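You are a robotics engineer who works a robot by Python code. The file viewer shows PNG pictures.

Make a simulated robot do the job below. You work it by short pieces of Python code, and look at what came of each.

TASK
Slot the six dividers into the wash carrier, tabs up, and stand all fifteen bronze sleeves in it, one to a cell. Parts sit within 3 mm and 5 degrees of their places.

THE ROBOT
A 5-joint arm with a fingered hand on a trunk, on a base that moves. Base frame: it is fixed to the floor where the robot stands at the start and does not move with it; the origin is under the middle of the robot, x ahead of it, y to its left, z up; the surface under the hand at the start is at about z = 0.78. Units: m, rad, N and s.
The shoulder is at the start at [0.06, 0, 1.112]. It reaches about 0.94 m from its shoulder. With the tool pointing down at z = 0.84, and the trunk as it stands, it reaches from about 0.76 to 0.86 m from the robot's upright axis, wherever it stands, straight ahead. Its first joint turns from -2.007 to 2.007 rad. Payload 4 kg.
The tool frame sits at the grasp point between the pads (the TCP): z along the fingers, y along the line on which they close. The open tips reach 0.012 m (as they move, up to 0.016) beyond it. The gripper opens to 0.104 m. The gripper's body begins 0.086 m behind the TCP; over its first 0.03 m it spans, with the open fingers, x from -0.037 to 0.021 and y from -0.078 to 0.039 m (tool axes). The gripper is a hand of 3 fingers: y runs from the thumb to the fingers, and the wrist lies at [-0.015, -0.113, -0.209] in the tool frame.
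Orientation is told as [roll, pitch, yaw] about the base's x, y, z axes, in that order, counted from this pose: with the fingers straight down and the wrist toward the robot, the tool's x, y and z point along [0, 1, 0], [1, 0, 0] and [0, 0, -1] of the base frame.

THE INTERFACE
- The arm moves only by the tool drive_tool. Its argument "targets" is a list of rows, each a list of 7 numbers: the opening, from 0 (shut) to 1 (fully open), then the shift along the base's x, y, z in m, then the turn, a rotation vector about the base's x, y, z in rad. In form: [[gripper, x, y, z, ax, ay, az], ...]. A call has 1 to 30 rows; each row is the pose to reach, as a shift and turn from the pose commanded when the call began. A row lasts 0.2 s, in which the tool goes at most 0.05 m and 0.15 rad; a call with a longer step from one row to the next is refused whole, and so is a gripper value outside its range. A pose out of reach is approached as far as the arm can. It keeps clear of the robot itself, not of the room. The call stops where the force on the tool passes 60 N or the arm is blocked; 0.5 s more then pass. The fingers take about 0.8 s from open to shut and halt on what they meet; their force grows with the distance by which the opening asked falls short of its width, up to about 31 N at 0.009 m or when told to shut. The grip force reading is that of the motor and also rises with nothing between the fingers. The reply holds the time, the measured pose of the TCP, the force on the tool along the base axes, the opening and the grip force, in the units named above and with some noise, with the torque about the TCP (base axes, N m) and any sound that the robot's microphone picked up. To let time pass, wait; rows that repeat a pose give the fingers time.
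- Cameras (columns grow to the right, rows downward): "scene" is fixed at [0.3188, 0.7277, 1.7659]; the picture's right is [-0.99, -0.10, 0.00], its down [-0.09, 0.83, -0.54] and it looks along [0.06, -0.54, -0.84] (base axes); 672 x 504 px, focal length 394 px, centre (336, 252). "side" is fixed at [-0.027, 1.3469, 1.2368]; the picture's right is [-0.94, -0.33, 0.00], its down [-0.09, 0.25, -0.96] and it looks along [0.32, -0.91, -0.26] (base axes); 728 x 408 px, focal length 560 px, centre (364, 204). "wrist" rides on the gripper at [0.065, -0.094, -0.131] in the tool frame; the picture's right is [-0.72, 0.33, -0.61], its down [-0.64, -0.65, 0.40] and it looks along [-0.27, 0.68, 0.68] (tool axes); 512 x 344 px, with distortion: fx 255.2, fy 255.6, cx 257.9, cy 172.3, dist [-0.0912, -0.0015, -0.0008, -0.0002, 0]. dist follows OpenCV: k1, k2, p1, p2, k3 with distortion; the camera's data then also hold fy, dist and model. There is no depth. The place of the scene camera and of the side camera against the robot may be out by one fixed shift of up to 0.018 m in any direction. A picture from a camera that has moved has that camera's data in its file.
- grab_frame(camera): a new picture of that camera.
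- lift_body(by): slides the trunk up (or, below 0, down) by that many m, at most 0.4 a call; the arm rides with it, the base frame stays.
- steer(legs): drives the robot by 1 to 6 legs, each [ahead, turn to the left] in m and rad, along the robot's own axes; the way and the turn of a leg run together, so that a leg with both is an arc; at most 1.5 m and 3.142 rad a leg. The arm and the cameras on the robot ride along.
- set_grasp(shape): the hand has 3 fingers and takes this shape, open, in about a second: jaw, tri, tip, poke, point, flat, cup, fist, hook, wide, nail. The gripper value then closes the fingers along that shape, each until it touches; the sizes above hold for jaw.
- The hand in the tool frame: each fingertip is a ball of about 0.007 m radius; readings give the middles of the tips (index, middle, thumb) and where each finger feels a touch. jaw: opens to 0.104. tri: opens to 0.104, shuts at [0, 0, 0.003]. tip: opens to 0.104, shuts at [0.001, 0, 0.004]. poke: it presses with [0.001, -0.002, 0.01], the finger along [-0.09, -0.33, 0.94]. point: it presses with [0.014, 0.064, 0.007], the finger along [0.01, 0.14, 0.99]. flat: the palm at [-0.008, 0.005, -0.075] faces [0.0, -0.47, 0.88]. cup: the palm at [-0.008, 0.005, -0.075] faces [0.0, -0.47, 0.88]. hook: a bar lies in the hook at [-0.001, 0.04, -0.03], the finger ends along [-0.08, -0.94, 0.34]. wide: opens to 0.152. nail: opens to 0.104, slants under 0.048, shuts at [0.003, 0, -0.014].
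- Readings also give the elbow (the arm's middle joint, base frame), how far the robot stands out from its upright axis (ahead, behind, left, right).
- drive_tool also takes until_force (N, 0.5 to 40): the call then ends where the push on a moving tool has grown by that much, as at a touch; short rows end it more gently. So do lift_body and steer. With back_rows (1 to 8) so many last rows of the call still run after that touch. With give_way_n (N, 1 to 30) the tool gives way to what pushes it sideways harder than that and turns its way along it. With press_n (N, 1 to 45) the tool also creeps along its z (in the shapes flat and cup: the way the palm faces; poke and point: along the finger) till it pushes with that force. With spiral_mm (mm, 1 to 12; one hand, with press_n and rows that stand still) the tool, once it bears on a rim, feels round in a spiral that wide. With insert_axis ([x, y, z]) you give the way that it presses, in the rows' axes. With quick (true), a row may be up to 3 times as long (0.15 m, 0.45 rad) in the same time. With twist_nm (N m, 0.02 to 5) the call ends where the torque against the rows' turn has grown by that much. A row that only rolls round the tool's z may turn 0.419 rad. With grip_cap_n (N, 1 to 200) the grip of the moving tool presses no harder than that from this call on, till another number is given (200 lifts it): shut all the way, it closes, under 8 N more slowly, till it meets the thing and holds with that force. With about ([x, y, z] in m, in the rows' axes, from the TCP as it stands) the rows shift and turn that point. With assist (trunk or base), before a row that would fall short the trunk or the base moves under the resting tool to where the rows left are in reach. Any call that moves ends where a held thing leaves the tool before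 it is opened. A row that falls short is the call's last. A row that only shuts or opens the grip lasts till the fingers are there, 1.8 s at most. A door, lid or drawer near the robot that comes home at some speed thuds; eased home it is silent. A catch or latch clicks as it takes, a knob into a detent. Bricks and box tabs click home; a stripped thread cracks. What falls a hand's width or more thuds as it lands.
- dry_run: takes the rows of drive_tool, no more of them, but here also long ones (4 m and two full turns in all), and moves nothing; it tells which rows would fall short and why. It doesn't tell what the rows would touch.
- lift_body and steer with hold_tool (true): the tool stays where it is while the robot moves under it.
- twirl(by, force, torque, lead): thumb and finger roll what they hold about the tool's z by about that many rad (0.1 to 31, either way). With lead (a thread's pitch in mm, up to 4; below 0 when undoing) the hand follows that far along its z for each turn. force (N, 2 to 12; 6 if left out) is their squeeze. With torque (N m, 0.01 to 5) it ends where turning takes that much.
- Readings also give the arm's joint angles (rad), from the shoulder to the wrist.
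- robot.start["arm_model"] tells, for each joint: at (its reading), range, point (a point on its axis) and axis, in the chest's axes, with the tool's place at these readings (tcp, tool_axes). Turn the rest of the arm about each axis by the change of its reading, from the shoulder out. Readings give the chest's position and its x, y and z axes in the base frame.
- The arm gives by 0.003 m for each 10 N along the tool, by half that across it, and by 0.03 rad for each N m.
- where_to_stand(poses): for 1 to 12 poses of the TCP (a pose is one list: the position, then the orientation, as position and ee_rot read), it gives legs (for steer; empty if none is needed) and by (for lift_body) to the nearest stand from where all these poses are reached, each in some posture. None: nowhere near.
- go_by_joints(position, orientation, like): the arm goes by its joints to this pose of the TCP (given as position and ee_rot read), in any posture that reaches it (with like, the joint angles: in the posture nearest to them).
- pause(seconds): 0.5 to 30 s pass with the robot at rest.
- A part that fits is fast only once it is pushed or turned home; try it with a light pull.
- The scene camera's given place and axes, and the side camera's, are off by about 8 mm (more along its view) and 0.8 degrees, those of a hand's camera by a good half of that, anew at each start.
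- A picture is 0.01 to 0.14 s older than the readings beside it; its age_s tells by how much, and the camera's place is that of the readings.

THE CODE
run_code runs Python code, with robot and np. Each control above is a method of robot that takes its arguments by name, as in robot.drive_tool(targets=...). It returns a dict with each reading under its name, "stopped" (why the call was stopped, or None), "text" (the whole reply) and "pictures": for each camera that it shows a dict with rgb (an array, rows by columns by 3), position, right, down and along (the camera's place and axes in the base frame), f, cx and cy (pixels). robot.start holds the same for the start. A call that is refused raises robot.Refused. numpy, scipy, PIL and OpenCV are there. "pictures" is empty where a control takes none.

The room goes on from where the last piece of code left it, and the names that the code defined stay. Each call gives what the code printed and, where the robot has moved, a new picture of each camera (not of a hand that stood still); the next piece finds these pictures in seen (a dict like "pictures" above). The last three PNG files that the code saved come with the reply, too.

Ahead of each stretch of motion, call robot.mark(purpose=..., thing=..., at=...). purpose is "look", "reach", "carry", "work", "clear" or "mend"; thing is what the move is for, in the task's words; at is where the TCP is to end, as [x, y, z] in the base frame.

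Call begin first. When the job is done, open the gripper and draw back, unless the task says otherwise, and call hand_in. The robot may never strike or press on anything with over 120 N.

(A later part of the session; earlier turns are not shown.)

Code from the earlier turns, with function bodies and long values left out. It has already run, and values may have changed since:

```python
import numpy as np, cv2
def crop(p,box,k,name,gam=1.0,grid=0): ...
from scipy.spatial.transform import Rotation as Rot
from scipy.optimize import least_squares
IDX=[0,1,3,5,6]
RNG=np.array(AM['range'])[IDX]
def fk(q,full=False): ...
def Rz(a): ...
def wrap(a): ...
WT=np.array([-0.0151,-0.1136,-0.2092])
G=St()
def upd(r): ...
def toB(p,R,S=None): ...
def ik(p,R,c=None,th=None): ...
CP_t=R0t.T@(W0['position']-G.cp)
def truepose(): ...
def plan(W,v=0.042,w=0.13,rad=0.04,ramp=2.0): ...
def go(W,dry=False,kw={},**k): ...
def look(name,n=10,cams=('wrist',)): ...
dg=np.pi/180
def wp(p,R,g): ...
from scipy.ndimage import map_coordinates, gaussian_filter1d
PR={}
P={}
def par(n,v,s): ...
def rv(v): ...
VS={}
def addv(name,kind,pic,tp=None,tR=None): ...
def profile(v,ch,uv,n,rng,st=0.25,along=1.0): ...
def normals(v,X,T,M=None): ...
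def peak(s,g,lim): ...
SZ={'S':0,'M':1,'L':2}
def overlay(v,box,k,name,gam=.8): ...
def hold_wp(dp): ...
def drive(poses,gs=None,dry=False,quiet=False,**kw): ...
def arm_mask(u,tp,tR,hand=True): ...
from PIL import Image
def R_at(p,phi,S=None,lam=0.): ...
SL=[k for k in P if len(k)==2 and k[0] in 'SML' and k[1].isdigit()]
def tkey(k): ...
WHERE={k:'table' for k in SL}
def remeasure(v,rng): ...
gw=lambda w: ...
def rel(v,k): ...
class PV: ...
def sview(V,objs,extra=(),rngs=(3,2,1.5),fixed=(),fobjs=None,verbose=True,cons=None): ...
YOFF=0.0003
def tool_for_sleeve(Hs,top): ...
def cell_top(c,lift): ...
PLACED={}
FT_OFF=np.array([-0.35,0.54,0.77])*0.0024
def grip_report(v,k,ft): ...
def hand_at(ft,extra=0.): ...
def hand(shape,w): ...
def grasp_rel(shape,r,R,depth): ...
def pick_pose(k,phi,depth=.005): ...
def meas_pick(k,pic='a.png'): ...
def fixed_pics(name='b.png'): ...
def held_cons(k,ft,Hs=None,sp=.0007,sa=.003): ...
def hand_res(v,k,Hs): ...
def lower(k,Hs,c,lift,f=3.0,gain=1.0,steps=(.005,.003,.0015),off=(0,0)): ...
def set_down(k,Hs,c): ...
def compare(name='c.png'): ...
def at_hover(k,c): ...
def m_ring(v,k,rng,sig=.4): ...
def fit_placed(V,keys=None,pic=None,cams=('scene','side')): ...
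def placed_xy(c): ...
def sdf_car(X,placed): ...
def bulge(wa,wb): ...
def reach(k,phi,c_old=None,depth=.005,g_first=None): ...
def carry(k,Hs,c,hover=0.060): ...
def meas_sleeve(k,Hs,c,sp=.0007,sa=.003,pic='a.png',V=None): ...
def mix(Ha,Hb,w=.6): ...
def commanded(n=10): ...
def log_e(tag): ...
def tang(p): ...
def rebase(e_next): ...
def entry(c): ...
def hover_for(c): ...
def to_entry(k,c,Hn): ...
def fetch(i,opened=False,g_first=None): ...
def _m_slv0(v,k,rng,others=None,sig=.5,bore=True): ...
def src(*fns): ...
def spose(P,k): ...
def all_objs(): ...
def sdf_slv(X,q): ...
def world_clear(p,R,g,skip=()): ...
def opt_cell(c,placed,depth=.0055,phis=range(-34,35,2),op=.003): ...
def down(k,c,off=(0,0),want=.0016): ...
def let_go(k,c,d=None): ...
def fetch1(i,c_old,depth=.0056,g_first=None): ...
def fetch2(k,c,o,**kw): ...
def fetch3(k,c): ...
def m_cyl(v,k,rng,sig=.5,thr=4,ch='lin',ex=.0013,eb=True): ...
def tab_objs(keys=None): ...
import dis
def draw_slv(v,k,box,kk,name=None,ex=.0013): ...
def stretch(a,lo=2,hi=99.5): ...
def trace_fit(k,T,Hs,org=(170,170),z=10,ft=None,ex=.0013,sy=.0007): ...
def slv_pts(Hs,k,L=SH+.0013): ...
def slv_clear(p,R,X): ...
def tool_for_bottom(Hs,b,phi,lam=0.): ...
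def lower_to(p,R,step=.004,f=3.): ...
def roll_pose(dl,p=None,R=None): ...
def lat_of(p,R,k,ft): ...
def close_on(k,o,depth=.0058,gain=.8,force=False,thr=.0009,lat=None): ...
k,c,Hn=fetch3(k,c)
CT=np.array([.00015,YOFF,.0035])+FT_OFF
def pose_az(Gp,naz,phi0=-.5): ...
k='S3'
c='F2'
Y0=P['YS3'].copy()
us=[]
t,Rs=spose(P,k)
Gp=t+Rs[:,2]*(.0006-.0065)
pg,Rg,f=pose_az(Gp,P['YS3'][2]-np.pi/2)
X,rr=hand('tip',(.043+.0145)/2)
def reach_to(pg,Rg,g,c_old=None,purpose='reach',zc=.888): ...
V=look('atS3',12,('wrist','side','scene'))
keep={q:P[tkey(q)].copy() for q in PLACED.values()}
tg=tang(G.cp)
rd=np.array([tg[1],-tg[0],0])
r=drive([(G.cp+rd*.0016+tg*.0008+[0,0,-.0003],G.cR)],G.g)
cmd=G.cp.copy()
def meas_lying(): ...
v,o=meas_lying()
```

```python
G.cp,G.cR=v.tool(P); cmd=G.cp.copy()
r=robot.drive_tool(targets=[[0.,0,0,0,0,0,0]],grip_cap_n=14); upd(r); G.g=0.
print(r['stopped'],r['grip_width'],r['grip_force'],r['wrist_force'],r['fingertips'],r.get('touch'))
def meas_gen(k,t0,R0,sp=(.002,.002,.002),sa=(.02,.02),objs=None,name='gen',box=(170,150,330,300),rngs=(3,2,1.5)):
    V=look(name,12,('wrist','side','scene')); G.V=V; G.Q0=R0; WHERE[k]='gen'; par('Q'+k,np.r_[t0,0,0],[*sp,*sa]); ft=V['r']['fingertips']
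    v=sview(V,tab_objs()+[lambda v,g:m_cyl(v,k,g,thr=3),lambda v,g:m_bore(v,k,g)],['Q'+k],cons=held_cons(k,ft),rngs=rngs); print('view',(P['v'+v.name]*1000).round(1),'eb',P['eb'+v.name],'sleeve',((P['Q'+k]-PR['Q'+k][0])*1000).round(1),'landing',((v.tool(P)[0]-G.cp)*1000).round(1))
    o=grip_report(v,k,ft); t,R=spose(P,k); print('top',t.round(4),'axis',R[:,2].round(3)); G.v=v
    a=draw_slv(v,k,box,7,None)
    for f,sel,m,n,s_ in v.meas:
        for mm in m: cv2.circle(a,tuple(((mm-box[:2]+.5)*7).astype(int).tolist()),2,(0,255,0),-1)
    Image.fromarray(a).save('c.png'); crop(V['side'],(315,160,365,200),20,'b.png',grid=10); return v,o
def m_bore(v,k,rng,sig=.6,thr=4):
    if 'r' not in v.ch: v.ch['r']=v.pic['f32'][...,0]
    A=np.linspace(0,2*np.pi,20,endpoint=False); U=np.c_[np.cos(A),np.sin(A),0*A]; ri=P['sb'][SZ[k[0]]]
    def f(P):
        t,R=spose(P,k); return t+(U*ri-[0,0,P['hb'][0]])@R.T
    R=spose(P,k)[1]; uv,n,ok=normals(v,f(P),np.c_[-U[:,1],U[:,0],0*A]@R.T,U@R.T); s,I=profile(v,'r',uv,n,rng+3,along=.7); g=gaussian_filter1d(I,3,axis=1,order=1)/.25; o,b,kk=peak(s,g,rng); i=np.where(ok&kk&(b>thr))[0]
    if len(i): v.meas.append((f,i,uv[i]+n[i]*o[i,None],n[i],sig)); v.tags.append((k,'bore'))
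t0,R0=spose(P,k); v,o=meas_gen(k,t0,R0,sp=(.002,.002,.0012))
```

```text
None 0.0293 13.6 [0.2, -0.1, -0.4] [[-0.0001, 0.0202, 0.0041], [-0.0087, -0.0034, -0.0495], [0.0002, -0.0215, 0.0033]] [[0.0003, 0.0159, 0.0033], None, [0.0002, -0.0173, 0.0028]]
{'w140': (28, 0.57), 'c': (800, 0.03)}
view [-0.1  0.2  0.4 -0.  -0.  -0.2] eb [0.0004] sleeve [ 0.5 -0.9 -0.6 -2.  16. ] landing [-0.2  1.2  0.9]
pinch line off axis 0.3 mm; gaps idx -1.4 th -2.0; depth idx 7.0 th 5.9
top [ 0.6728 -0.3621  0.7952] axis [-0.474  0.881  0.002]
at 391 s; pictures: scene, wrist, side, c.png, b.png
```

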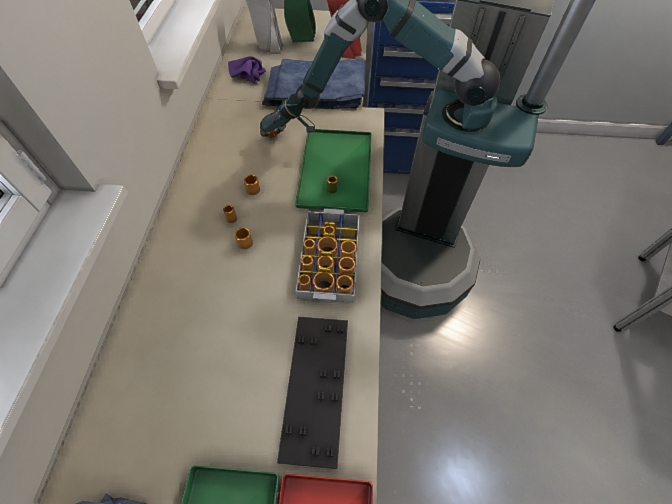

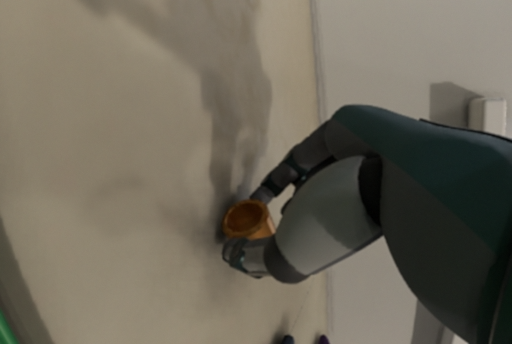

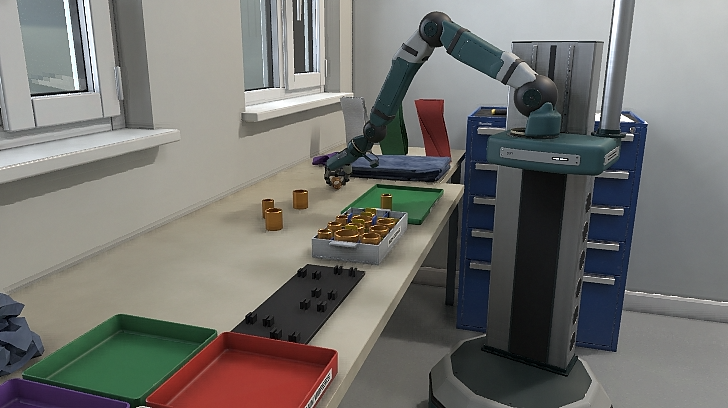

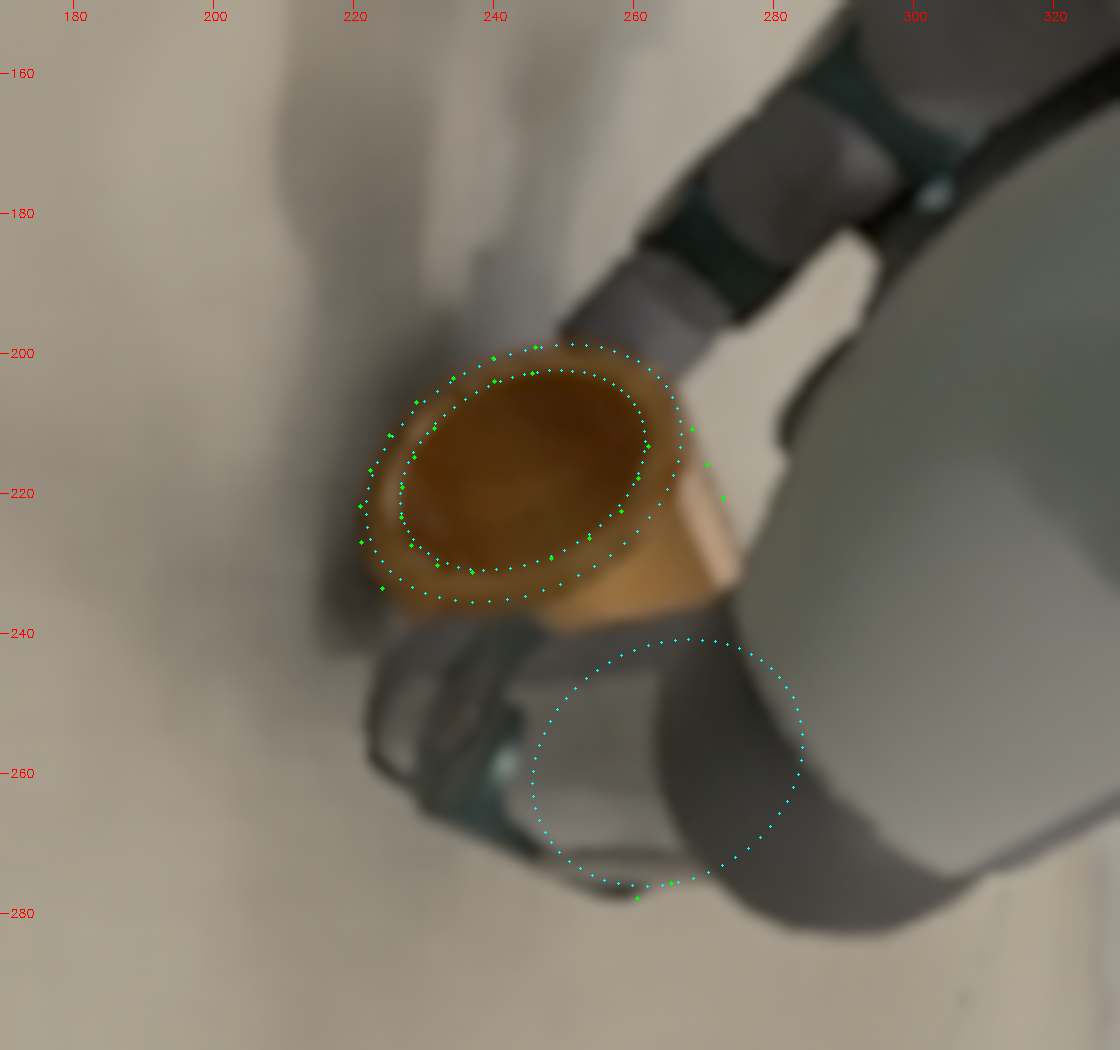

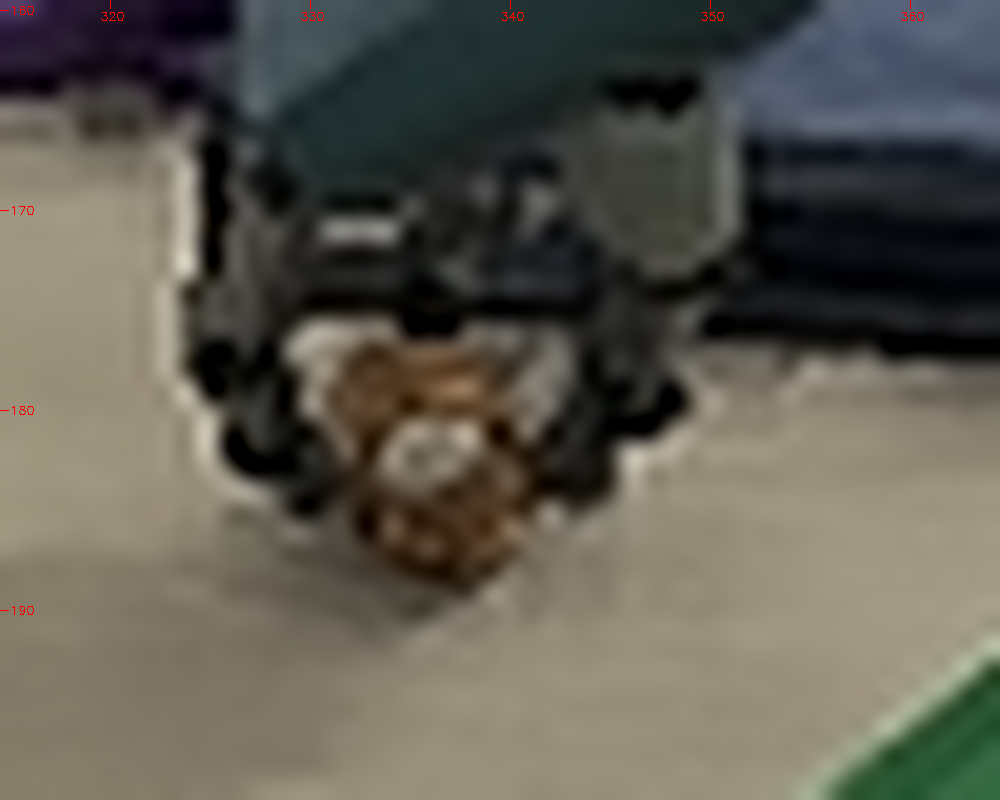

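```python
G.cp,G.cR=v.tool(P); G0=G.cp+G.cR@CT; t,Rs=spose(P,k); ax=Rs[:,2]*[1,1,0]; ax/=np.linalg.norm(ax); dep=(t-G0)@ax; Lp=.0497-dep; h0=.0155+(G0-t)[2]; pv=G0-ax*Lp-[0,0,h0]; print(dep,h0,pv)
f0=-np.arcsin(abs(G.cR[2,0])); f1=-23.5*dg; n=15; Pz=[]; p=G.cp.copy()
for i in range(1,n+1):
    s=i/n; th=np.pi/2*s; f=f0+(f1-f0)*(3*s*s-2*s**3); hh=Lp*np.cos(th)-h0*np.sin(th); zz=Lp*np.sin(th)+h0*np.cos(th)+.0005*np.sin(np.pi*s)-.0002*s
    for j in range(6):
        R=R_at(p,f); a=np.array([-R[1,1],R[0,1],0]); a/=np.linalg.norm(a); p=pv+a*hh+[0,0,zz]-R@CT
    Pz.append((p.copy(),R_at(p,f)))
print(f0/dg,[(np.round((p-G.cp)*1000).tolist()) for p,R in Pz]); print(Rot.from_matrix(Pz[0][1]@G.cR.T).as_rotvec()); Q=np.array([ik(p,R)[0] for p,R in Pz]); print(Q[[0,7,-1]])
robot.mark(purpose='mend',thing='bronze sleeve',at=list(map(float,Pz[-1][0])))
r=drive(Pz,0.,until_force=6.); print(r['fingertips'],r.get('touch'))
Ge=G.cp+G.cR@CT; v,o=meas_gen(k,Ge+[0,0,dep],np.eye(3),sp=(.003,.003,.002),sa=(.08,.08),name='stood',rngs=(5,3,2,1.5))
```

```text
0.0062640481106075755 0.015913937937673525 [ 0.6975 -0.4053  0.7797]
-31.844987633301123 [[2.0, -1.0, 5.0], [3.0, -3.0, 9.0], [5.0, -6.0, 13.0], [6.0, -8.0, 17.0], [8.0, -11.0, 20.0], [10.0, -15.0, 23.0], [13.0, -18.0, 26.0], [15.0, -22.0, 28.0], [17.0, -26.0, 29.0], [18.0, -31.0, 30.0], [20.0, -35.0, 31.0], [22.0, -40.0, 31.0], [23.0, -45.0, 30.0], [24.0, -49.0, 29.0], [25.0, -54.0, 28.0]]
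[ 0.0057 -0.007  -0.0094]
[[ 1.4504  0.9147  1.7604 -0.3577 -0.7991]
 [ 1.4847  0.8865  1.6831 -0.2094 -0.708 ]
 [ 1.5329  0.9216  1.5822 -0.1112 -0.6256]]
{'stopped': None, 'time': 394.1, 'position': [0.6978, -0.4188, 0.8271], 'ee_rot': [-0.411, 0.003, 0.272], 'wrist_force': [0.3, -1.4, -1.9], 'moment': [0.05, 0.01, 0.01], 'grip_width': 0.0288, 'grip_force': 14.3}
[[0.0006, 0.0198, 0.0039], [-0.0092, -0.0031, -0.0574], [0.0014, -0.0219, 0.0037]] [[0.0009, 0.0157, 0.0046], None, [0.0008, -0.0165, 0.0036]]
{'w141': (8, 0.31), 'c': (800, 0.0)}
view [ 0.1 -0.  -0.1  0.  -0.   0. ] eb [0.] sleeve [ -1.2   0.1   0.3 -53.7  26.8] landing [-0.4 -0.5 -1.8]
pinch line off axis -0.2 mm; gaps idx -2.0 th -1.3; depth idx 8.1 th 9.8
top [ 0.7005 -0.4205  0.8294] axis [0.027 0.054 0.998]
at 394 s; pictures: scene, wrist, side, c.png, b.png
```

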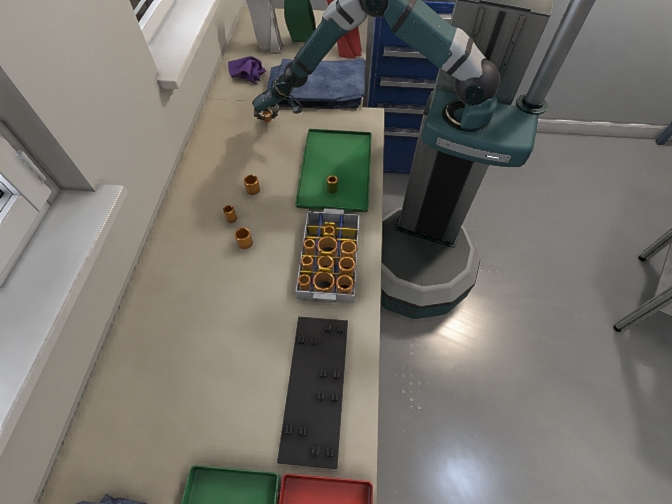

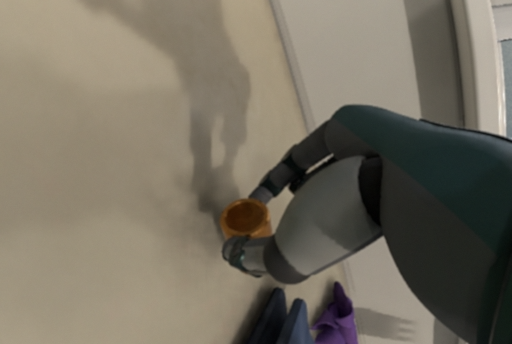

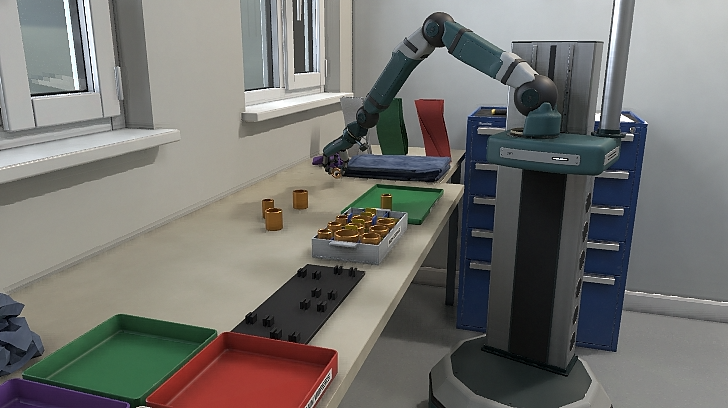

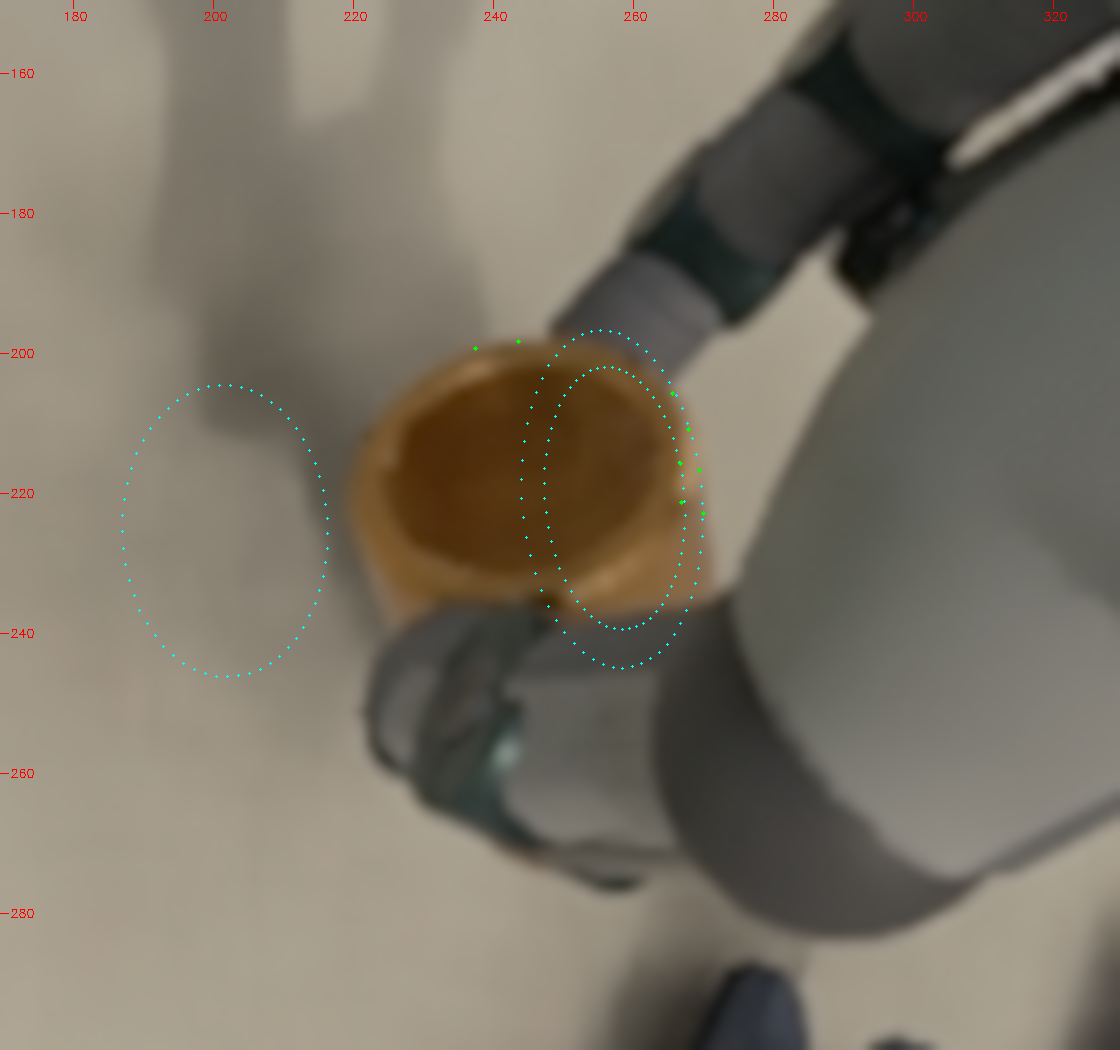

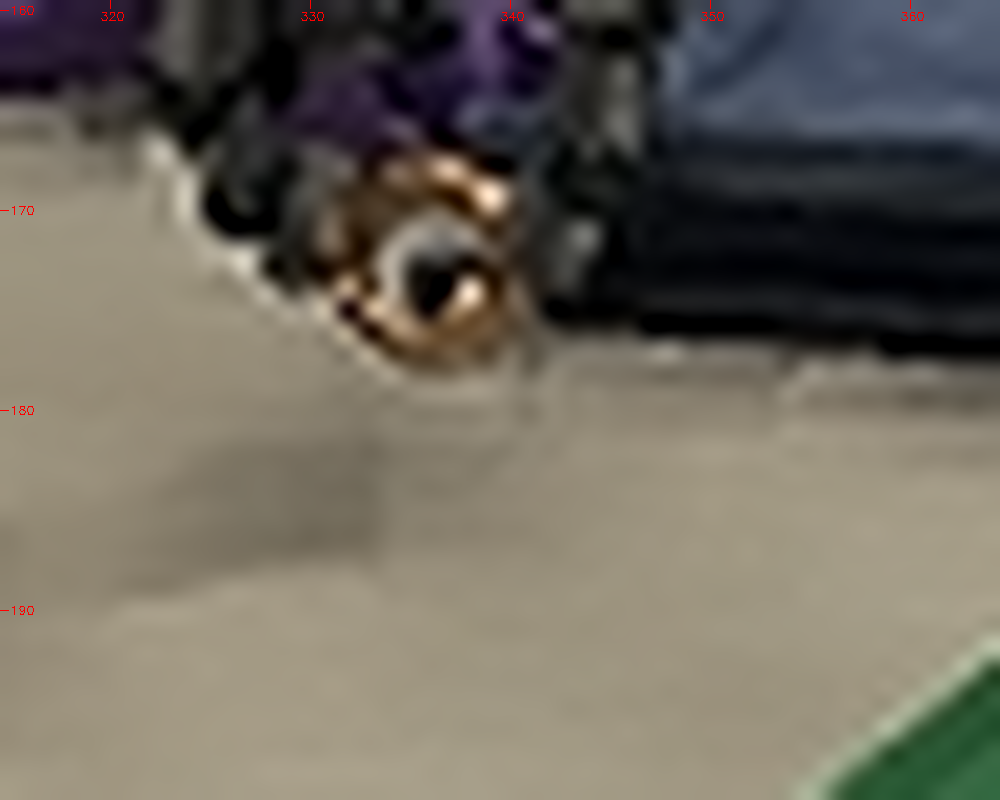

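```python
vold=VS['w140']; tp0,tR0=vold.tool(P); G.Q0=Rs; Hl=(tR0.T@(t-tp0),tR0.T@Rs); print(Hl[0],Hl[1][:,2])
G.cp,G.cR=truepose(); v,o=meas_gen(k,G.cp+G.cR@Hl[0],G.cR@Hl[1],sp=(.002,.002,.002),sa=(.1,.03),name='level',rngs=(4,3,2,1.5)); H=rel(v,k); print(H,np.degrees(np.arccos(H[1]@Hl[1][:,2])))
```

```text
[0.0048 0.0003 0.0024] [ 0.8484 -0.0102 -0.5292]
{'w142': (27, 0.51), 'c': (800, 0.02)}
view [ 0.1 -0.2 -0.  -0.  -0.   0.1] eb [0.0003] sleeve [  -0.3    0.8    0.  -117.6  -22.3] landing [ 0.1 -0.2 -0. ]
pinch line off axis 0.6 mm; gaps idx -1.5 th -1.8; depth idx 6.8 th 6.5
top [ 0.6979 -0.4147  0.8217] axis [-0.25   0.933  0.26 ]
(array([0.0058, 0.0002, 0.002 ]), array([ 0.7803,  0.0112, -0.6253])) 6.861043802001149
at 394 s; pictures: c.png, b.png
```

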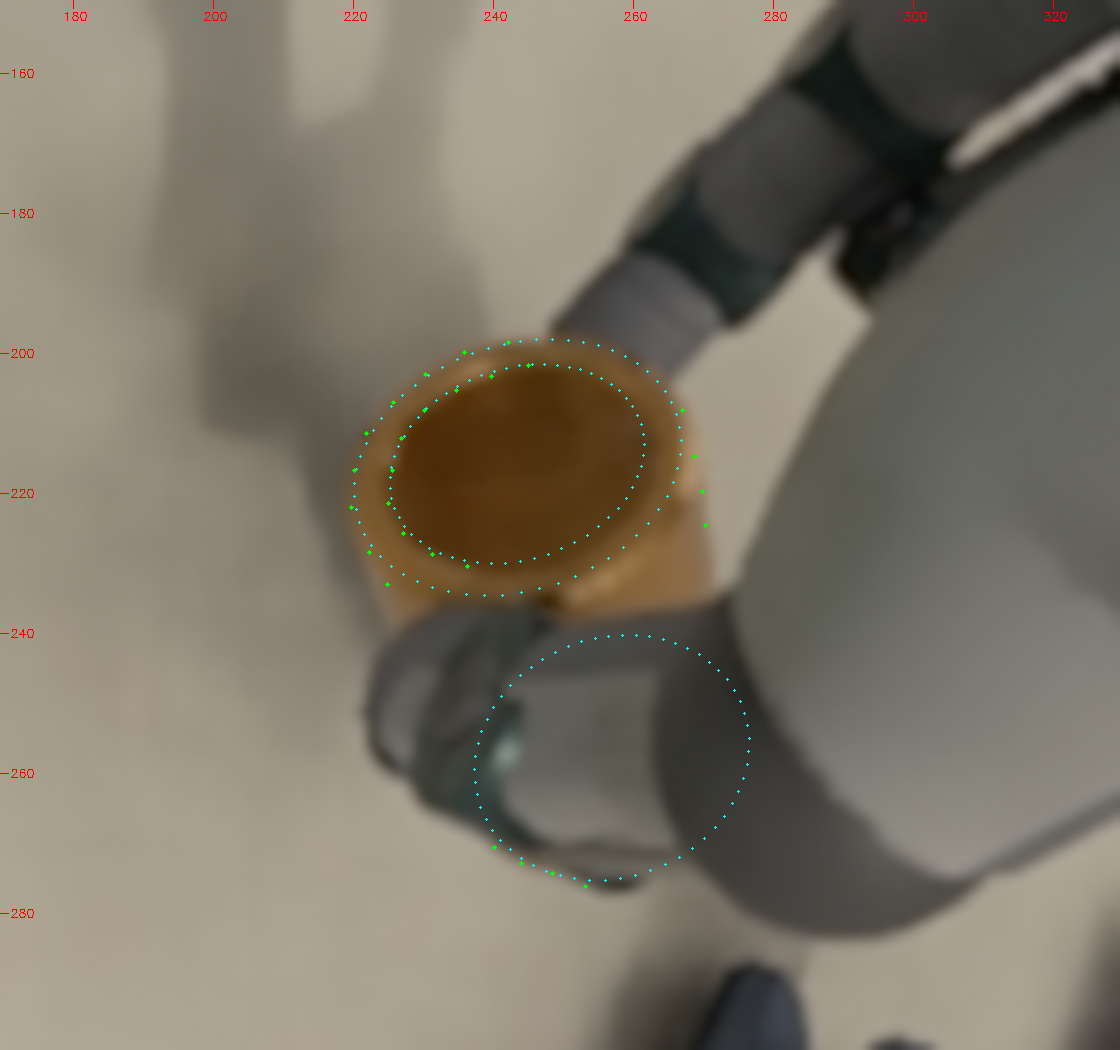

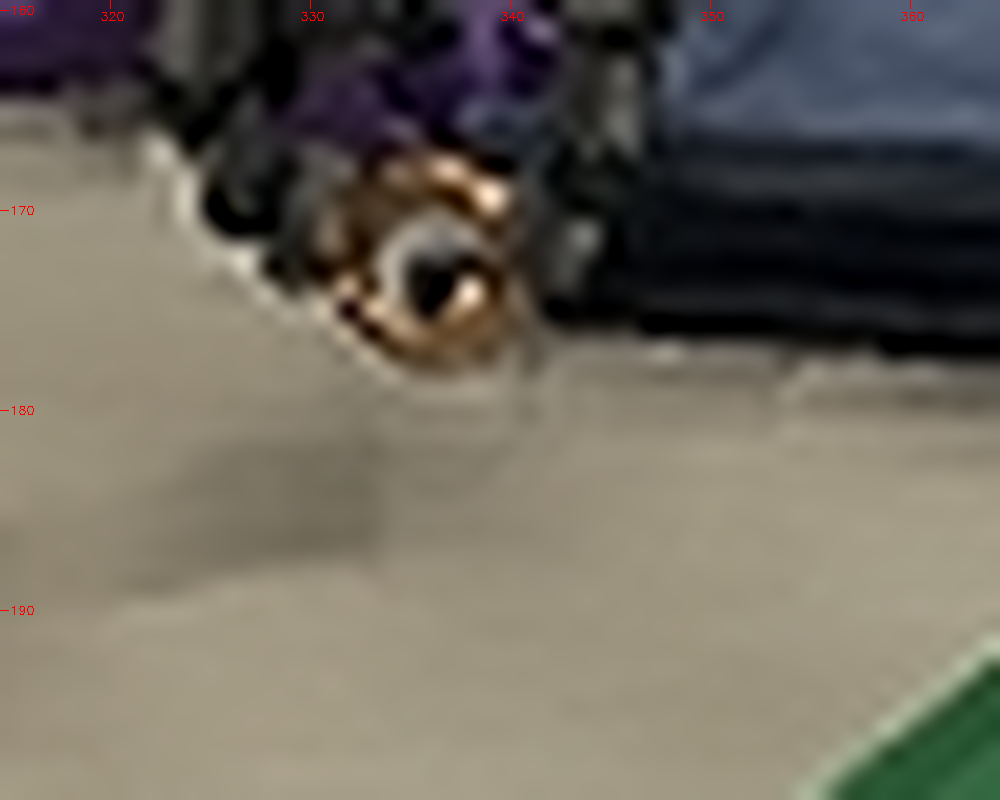

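```python
pl=list(PLACED)
for cc in('F2','N2','F1'):
    print(cc); opt_cell(cc,pl,depth=.0065,phis=range(36,57,5))
    for f in(42,51):
        p,R=tool_for_sleeve((H[0],np.array([np.sin(f*dg),0,-np.cos(f*dg)])),cell_top(cc,.005)); print(f,ik(p,R)[0],'az',np.degrees(np.arctan2(R[1,1],R[0,1])).round(1),'wrist',(p+R@WT).round(3),'cam',(p+R@CP_t).round(3))
print('F2 alt'); opt_cell('F2',pl,depth=.0065,phis=range(-26,30,6))
```

```text
F2
36 -3.3 wall    -1.8 wall     0.2 wall     2.2 wall     3.8 C2       4.6 C2     
41 -3.2 wall    -1.7 wall     0.3 wall     2.3 wall     4.0 C2       4.9 C2     
46 -3.1 wall    -1.6 wall     0.4 wall     2.4 wall     3.8 C2       5.1 C2     
51 -3.0 wall    -1.5 wall     0.5 wall     2.0 C2       3.3 C2       5.3 tab    
56 -3.0 C2      -2.0 C2      -0.4 C2       1.4 C2       2.7 C2       4.7 tab    
42 [ 0.7202  0.7733  2.2549 -0.822   0.9816] az -7.5 wrist [ 0.332 -0.075  0.981] cam [0.367 0.033 0.977]
51 [ 0.7202  0.8491  2.2729 -1.0245  1.1174] az -11.8 wrist [ 0.318 -0.085  0.955] cam [0.361 0.02  0.968]
N2
36 -3.4 wall    -1.9 wall     0.1 wall     2.1 wall     4.1 wall     7.1 wall   
41 -3.4 wall    -1.9 wall     0.1 wall     2.1 wall     4.1 wall     6.7 tab    
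46 -3.4 wall    -1.9 wall     0.1 wall     2.1 wall     4.1 wall     5.5 tab    
51 -3.4 wall    -1.9 wall     0.1 wall     2.1 wall     4.0 tab      4.9 tab    
56 -3.5 wall    -2.0 wall     0.0 wall     2.0 wall     3.9 tab      4.5 tab    
42 [ 0.5893  0.7408  2.5001 -1.0347  0.9816] az -0.0 wrist [ 0.243 -0.094  0.981] cam [0.264 0.017 0.977]
51 [ 0.5893  0.8463  2.5057 -1.2547  1.1174] az -4.3 wrist [ 0.23  -0.106  0.955] cam [0.259 0.003 0.968]
F1
36 -3.3 wall    -1.8 wall     0.2 wall     2.2 wall     4.2 wall     7.2 wall   
41 -3.2 wall    -1.7 wall     0.3 wall     2.3 wall     4.3 wall     7.3 wall   
46 -3.1 wall    -1.6 wall     0.4 wall     2.4 wall     4.4 wall     7.4 wall   
51 -3.0 wall    -1.5 wall     0.5 wall     2.5 wall     4.5 wall     7.5 wall   
56 -2.9 wall    -1.4 wall     0.6 wall     2.6 wall     4.6 wall     7.6 wall   
42 [ 0.7957  0.7572  2.3348 -0.8858  0.9816] az -11.9 wrist [ 0.324 -0.11   0.981] cam [ 0.367 -0.004  0.977]
51 [ 0.7956  0.8412  2.3493 -1.093   1.1174] az -16.1 wrist [ 0.309 -0.118  0.955] cam [ 0.359 -0.017  0.968]
F2 alt
-26 -1.2 F3      -0.0 F3       1.7 F3       3.5 F3       5.4 F3       7.3 F3     
-20 -1.8 rib     -0.3 rib      1.7 rib      3.7 rib      5.4 wall     8.0 wall   
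-14 -1.8 rib     -0.8 wall     0.8 wall     2.5 wall     4.3 wall     7.1 wall   
-8 -3.5 wall    -2.2 wall    -0.3 wall     1.6 wall     3.6 wall     6.6 wall   
-2 -4.0 wall    -2.5 wall    -0.5 wall     1.5 wall     3.5 wall     6.5 wall   
4 -3.9 wall    -2.4 wall    -0.4 wall     1.6 wall     3.6 wall     6.6 wall   
10 -3.8 wall    -2.3 wall    -0.3 wall     1.7 wall     3.7 wall     6.7 wall   
16 -3.7 wall    -2.2 wall    -0.2 wall     1.8 wall     3.8 wall     5.9 C2     
22 -3.6 wall    -2.1 wall    -0.1 wall     1.9 wall     3.9 wall     5.0 C2     
28 -3.5 wall    -2.0 wall     0.0 wall     2.0 wall     3.7 C2       4.6 C2
at 394 s; pictures: none, as the robot has not moved
```

```python
c='F2'; G.cp,G.cR=v.tool(P); mid_=CT.copy(); an=np.array([np.sin(48*dg),0.005,-np.cos(48*dg)]); an/=np.linalg.norm(an)
Hs=(H[0]+rv([0,1.,0]*np.array(np.arctan2(H[1][0],-H[1][2])-48*dg))@(H[0]-mid_)-(H[0]-mid_),an); print(H,Hs); G.Hs=Hs; G.vp=v; G.Hlev=H
ph,Rh=tool_for_sleeve(Hs,cell_top(c,.060)); rebase(.0006*tang(ph)); G.g=0.
b0,q0,_=toB(G.cp,G.cR); b1,q1,_=toB(ph,Rh); w0=[*(G.cp+[-.004,.008,.085]),b0+(b1-b0)*.18,q0+(q1-q0)*.18,0.]
W=[w0,wp(np.r_[ph[:2],.922],Rh,0.),wp(ph,Rh,0.)]; kw=dict(v=0.044,w=.125,rad=[0.045,0.03],ramp=3)
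Pz,_=plan(W,**kw); X=slv_pts(Hs,k); Q=np.array([ik(p,R)[0] for p,R in Pz]); WHERE[k]='free'; par(tkey(k),np.r_[ph,0,0],[.003]*5)
for (p,R),q in zip(Pz,Q):
    Y=p+X@R.T; print(p.round(3),'low',Y[:,2].min().round(3),'tab',round(min(sdf_slv(Y,s_).min() for s_ in SL if WHERE[s_]=='table'),3),slv_clear(p,R,X),world_clear(p,R,.27),'up',(R@an)[2].round(2),'cam',(p+R@CP_t)[2].round(3),q.round(2))
```

```text
(array([0.0058, 0.0002, 0.002 ]), array([ 0.7803,  0.0112, -0.6253])) (array([0.0056, 0.0002, 0.0016]), array([ 0.7431,  0.005 , -0.6691]))
[ 0.698 -0.417  0.839] low 0.804 tab 0.276 (np.float64(451.3), 'wall') (0.2638, 'M5') up 0.33 cam 0.934 [ 1.53  0.89  1.6  -0.11 -0.59]
[ 0.697 -0.415  0.861] low 0.825 tab 0.274 (np.float64(448.6), 'wall') (0.2693, 'M5') up 0.38 cam 0.957 [ 1.54  0.84  1.63 -0.09 -0.51]
[ 0.694 -0.409  0.892] low 0.853 tab 0.27 (np.float64(442.7), 'wall') (0.2768, 'M5') up 0.44 cam 0.991 [ 1.53  0.76  1.67 -0.08 -0.39]
[ 0.682 -0.384  0.912] low 0.87 tab 0.249 (np.float64(417.6), 'wall') (0.2602, 'M5') up 0.52 cam 1.014 [ 1.51  0.69  1.76 -0.12 -0.25]
[ 0.663 -0.345  0.914] low 0.871 tab 0.213 (np.float64(375.0), 'wall') (0.2253, 'M5') up 0.58 cam 1.02 [ 1.46  0.63  1.88 -0.19 -0.13]
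[ 0.644 -0.307  0.915] low 0.869 tab 0.18 (np.float64(332.4), 'wall') (0.1914, 'M5') up 0.65 cam 1.024 [ 1.41  0.58  1.98 -0.27 -0.02]
[ 0.625 -0.268  0.916] low 0.869 tab 0.151 (np.float64(290.4), 'wall') (0.1611, 'M5') up 0.71 cam 1.029 [ 1.35  0.55  2.07 -0.34  0.1 ]
[ 0.606 -0.229  0.916] low 0.868 tab 0.13 (np.float64(249.1), 'wall') (0.1365, 'M5') up 0.77 cam 1.033 [ 1.29  0.52  2.15 -0.4   0.21]
[ 0.587 -0.19   0.917] low 0.868 tab 0.112 (np.float64(209.1), 'wall') (0.1203, 'M5') up 0.82 cam 1.037 [ 1.22  0.5   2.22 -0.47  0.33]
[ 0.568 -0.151  0.918] low 0.868 tab 0.101 (np.float64(171.0), 'wall') (0.1153, 'M5') up 0.87 cam 1.041 [ 1.15  0.48  2.27 -0.53  0.44]
[ 0.549 -0.112  0.919] low 0.868 tab 0.103 (np.float64(130.8), 'wall') (0.1117, 'S6') up 0.91 cam 1.045 [ 1.08  0.48  2.32 -0.58  0.56]
[ 0.53  -0.073  0.919] low 0.869 tab 0.097 (np.float64(88.2), 'wall') (0.1023, 'wall') up 0.94 cam 1.049 [ 1.    0.48  2.35 -0.63  0.67]
[ 0.511 -0.035  0.92 ] low 0.87 tab 0.107 (np.float64(54.0), 'wall') (0.0845, 'wall') up 0.97 cam 1.052 [ 0.92  0.49  2.36 -0.68  0.79]
[0.492 0.004 0.921] low 0.872 tab 0.13 (np.float64(47.2), 'wall') (0.0839, 'tab') up 0.99 cam 1.055 [ 0.84  0.5   2.37 -0.72  0.9 ]
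[0.473 0.043 0.921] low 0.874 tab 0.162 (np.float64(43.7), 'tab') (0.0712, 'tab') up 1.0 cam 1.056 [ 0.76  0.53  2.36 -0.75  1.02]
[0.465 0.061 0.905] low 0.858 tab 0.165 (np.float64(29.7), 'tab') (0.0556, 'tab') up 1.0 cam 1.04 [ 0.72  0.6   2.34 -0.81  1.07]
[0.465 0.061 0.89 ] low 0.844 tab 0.164 (np.float64(19.0), 'wall') (0.0424, 'tab') up 1.0 cam 1.026 [ 0.72  0.64  2.33 -0.84  1.07]
at 394 s; pictures: scene, wrist, side
```

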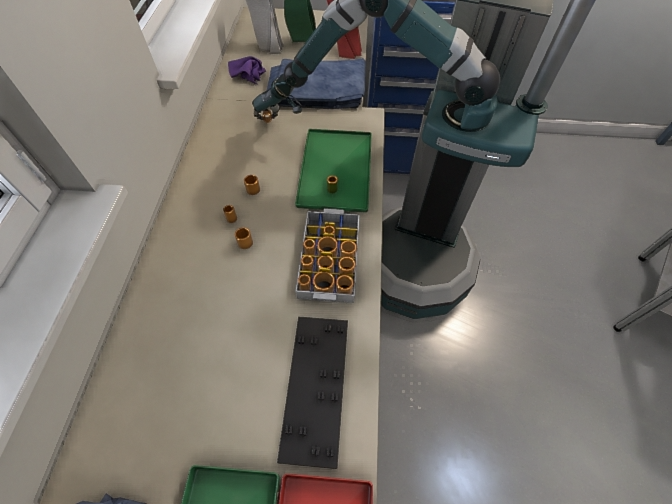

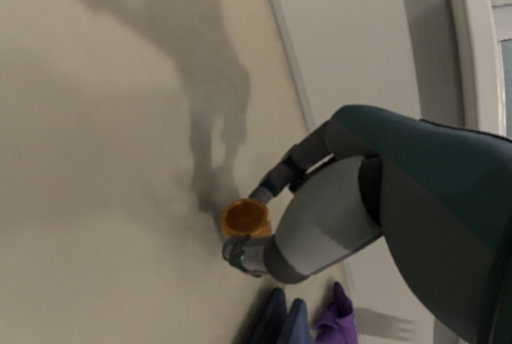

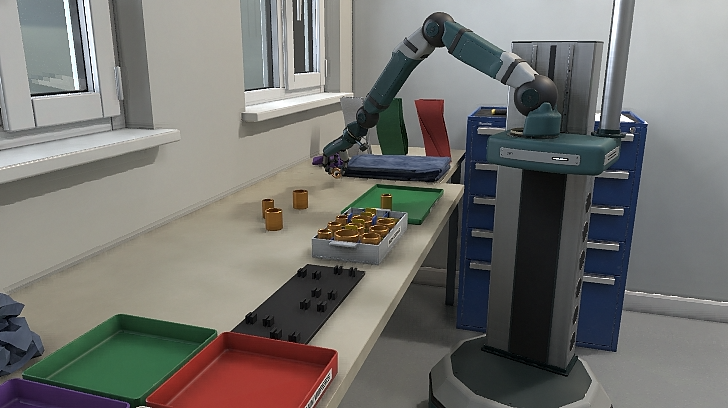

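```python
robot.mark(purpose='carry',thing='bronze sleeve',at=list(map(float,ph-[0,0,.054])))
r=go(W,**kw); print(r['fingertips'],r.get('touch')); assert not r['stopped']
cmd=G.cp.copy(); Hn,E=meas_sleeve(k,G.Hs,c,sp=.001,sa=.06); print('landing',((G.cp-cmd)*1000).round(1),Hn); fixed_pics(); G.e=log_e('F2 hover'); draw_slv(G.v,k,(190,160,320,290),8,'c.png');
```

```text
{'stopped': None, 'time': 398.0, 'position': [0.4662, 0.0608, 0.8893], 'ee_rot': [0.831, 0.004, -0.183], 'wrist_force': [0.2, 0.2, -2.6], 'moment': [0.02, 0.01, -0.03], 'grip_width': 0.0287, 'grip_force': 14.0}
[[0.0006, 0.0198, 0.0039], [-0.0092, -0.0031, -0.0574], [0.0014, -0.0219, 0.0037]] [[0.0014, 0.0153, 0.0041], None, [0.0011, -0.0171, 0.0034]]
Traceback (most recent call last):
  File "code198", line 3, in <module>
    cmd=G.cp.copy(); Hn,E=meas_sleeve(k,G.Hs,c,sp=.001,sa=.06); print('landing',((G.cp-cmd)*1000).round(1),Hn); fixed_pics(); G.e=log_e('F2 hover'); draw_slv(G.v,k,(190,160,320,290),8,'c.png');
                          ~~~~~~~~~~~^^^^^^^^^^^^^^^^^^^^^^^^^
  File "code122", line 17, in sview
    u=addv(v.name+c,c,V[c]); arm_mask(u,V['tp'],V['tR']); u.objs=list(fobjs); vs.append(u)
                             ~~~~~~~~^^^^^^^^^^^^^^^^^^^
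  File "code74", line 4, in arm_mask
    c=G.c; M=Rz(G.th); _,_,pts=fk(G.q,True); pts=[c+M@p for p in pts]; T=lambda x:tp+tR@np.array(x)
                               ~~^^^^^^^^^^
  File "code4", line 10, in fk
    Ri=Rot.from_rotvec(AX[i]*(q[i]-q0[i])).as_matrix()
                                   ~~^^^
IndexError: invalid index to scalar variable.
at 398 s; pictures: scene, wrist, side
```

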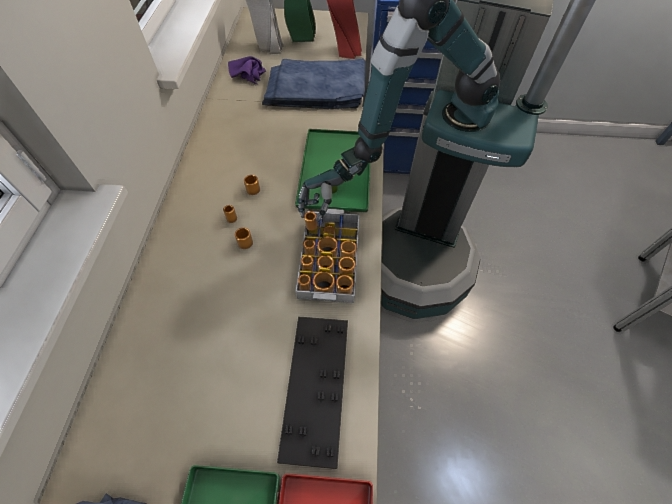

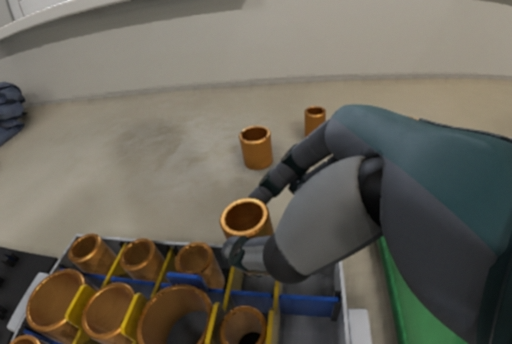

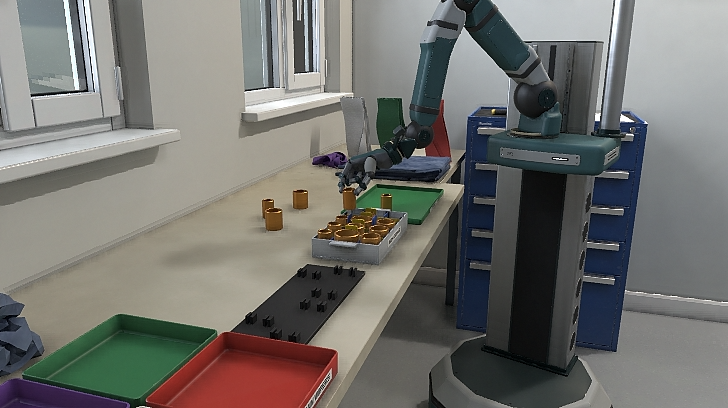

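```python
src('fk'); am=robot.start['arm_model']; print(am if not isinstance(am,dict) else {a:b for a,b in am.items()}, IDX)
import types
def gl(co):
    s={i.argval for i in dis.get_instructions(co) if i.opname=='LOAD_GLOBAL'}
    for c_ in co.co_consts:
        if isinstance(c_,types.CodeType): s|=gl(c_)
    return s
used={}
for n_,f_ in list(globals().items()):
    if isinstance(f_,types.FunctionType) and f_.__globals__ is globals():
        for g_ in gl(f_.__code__):
            if g_ in globals() and not callable(globals()[g_]) and not isinstance(globals()[g_],types.ModuleType) and len(g_)<=3: used.setdefault(g_,[]).append(n_)
print({a:b[:4] for a,b in used.items()})
```

```text
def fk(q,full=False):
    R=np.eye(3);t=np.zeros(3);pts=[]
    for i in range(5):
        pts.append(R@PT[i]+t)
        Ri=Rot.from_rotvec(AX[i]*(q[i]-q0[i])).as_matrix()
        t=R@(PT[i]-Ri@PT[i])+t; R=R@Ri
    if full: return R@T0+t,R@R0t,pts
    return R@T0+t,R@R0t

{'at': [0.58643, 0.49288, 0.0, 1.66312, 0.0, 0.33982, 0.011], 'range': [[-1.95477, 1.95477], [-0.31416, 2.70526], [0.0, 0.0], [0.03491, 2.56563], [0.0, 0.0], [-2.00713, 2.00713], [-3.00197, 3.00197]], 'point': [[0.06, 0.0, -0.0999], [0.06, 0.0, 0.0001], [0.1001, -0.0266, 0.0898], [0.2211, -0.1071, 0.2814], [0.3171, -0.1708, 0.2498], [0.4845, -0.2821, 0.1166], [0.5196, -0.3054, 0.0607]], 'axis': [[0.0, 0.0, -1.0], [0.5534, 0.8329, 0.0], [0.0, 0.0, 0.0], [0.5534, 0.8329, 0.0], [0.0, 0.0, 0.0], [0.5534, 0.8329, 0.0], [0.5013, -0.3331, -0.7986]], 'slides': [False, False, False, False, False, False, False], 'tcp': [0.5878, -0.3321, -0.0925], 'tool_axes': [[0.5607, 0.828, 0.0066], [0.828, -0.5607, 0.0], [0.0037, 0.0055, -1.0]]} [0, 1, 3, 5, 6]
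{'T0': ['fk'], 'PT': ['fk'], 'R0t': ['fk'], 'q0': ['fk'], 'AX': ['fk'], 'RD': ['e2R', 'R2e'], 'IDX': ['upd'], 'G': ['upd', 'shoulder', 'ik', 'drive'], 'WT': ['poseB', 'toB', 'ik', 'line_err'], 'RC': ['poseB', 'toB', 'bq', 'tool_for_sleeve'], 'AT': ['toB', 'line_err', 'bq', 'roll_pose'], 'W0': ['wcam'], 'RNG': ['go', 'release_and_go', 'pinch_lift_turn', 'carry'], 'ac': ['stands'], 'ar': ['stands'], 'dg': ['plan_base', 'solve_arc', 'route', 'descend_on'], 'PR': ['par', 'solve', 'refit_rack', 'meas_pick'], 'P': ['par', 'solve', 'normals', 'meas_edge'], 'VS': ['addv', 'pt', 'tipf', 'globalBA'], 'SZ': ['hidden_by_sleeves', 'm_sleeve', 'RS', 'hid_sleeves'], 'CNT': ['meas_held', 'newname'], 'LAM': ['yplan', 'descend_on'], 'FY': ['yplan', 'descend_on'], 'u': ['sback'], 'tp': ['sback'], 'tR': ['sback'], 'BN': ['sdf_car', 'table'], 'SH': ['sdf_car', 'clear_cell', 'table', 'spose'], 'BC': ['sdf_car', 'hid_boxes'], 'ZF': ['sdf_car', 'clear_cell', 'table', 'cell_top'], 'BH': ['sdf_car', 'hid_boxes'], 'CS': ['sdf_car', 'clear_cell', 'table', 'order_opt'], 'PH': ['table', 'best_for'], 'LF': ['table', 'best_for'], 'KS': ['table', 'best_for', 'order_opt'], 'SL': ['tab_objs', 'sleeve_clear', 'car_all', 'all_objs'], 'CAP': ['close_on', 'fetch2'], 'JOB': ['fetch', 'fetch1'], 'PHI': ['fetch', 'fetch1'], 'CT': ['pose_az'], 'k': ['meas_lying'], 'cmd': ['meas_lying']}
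at 398 s; pictures: none, as the robot has not moved
```

```python
q0=np.array(am['at'])[IDX]; pp,RR=fk(G.q); print(G.c+Rz(G.th)@pp,truepose()[0])
Hn,E=meas_sleeve(k,G.Hs,c,sp=.001,sa=.06); print('landing',((G.cp-cmd)*1000).round(1),Hn); fixed_pics(); G.e=log_e('F2 hover'); draw_slv(G.v,k,(190,160,320,290),8,'c.png');
print({q:(P[tkey(q)].round(4)) for q in PLACED.values()})
```

```text
[0.4647 0.0615 0.891 ] [0.467  0.0601 0.8904]
{'w144': (388, 0.36), 'w144side': (17, 0.18), 'w144scene': (17, 0.36), 'c': (2400, 0.01)}
placed seen {'F5': [0.9, 1.0], 'C5': [-0.0, -1.6], 'N5': [2.0, 0.2], 'F4': [0.5, -2.5], 'C4': [0.5, -1.0], 'F3': [0.7, 0.1], 'C3': [0.3, -1.4], 'C2': [1.0, -0.6]}
view [-1.  -1.1 -1.1 -1.8 -0.1 -0.8] in-hand change [ 0.4 -0.1 -0.1]
pinch line off axis 0.4 mm; gaps idx -1.4 th -1.9; depth idx 7.3 th 7.0
S3 in F2: bottom off [-0.  -4.7] top off [ 1.3 -1.6] mm, over floor 59.5, tilt 4.0 deg
landing [ 1.4 -1.8 -1. ] (array([0.006 , 0.0001, 0.0015]), array([ 0.7813,  0.0095, -0.6241]))
error vs command (radial, tangential, z) ('F2 hover', np.float64(0.4), np.float64(-1.2), np.float64(-0.9))
{'S1': array([ 0.4617,  0.2325,  0.8346, -0.0002, -0.    ]), 'L1': array([ 0.4097,  0.2284,  0.8346, -0.    ,  0.0001]), 'M1': array([ 0.3543,  0.2285,  0.8346, -0.    , -0.    ]), 'S2': array([ 0.463 ,  0.1718,  0.8346, -0.    , -0.0001]), 'M2': array([0.4119, 0.1718, 0.8346, 0.    , 0.0001]), 'M3': array([0.353 , 0.1704, 0.8346, 0.    , 0.    ]), 'S4': array([ 0.4649,  0.1171,  0.8346, -0.    ,  0.0002]), 'L2': array([ 0.4134,  0.1141,  0.8346, -0.    ,  0.    ]), 'M4': array([0.3539, 0.115 , 0.8346, 0.    , 0.    ]), 'S5': array([ 0.4157,  0.0635,  0.8346,  0.    , -0.    ])}
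at 398 s; pictures: scene, wrist, side, a.png, b.png, c.png
```

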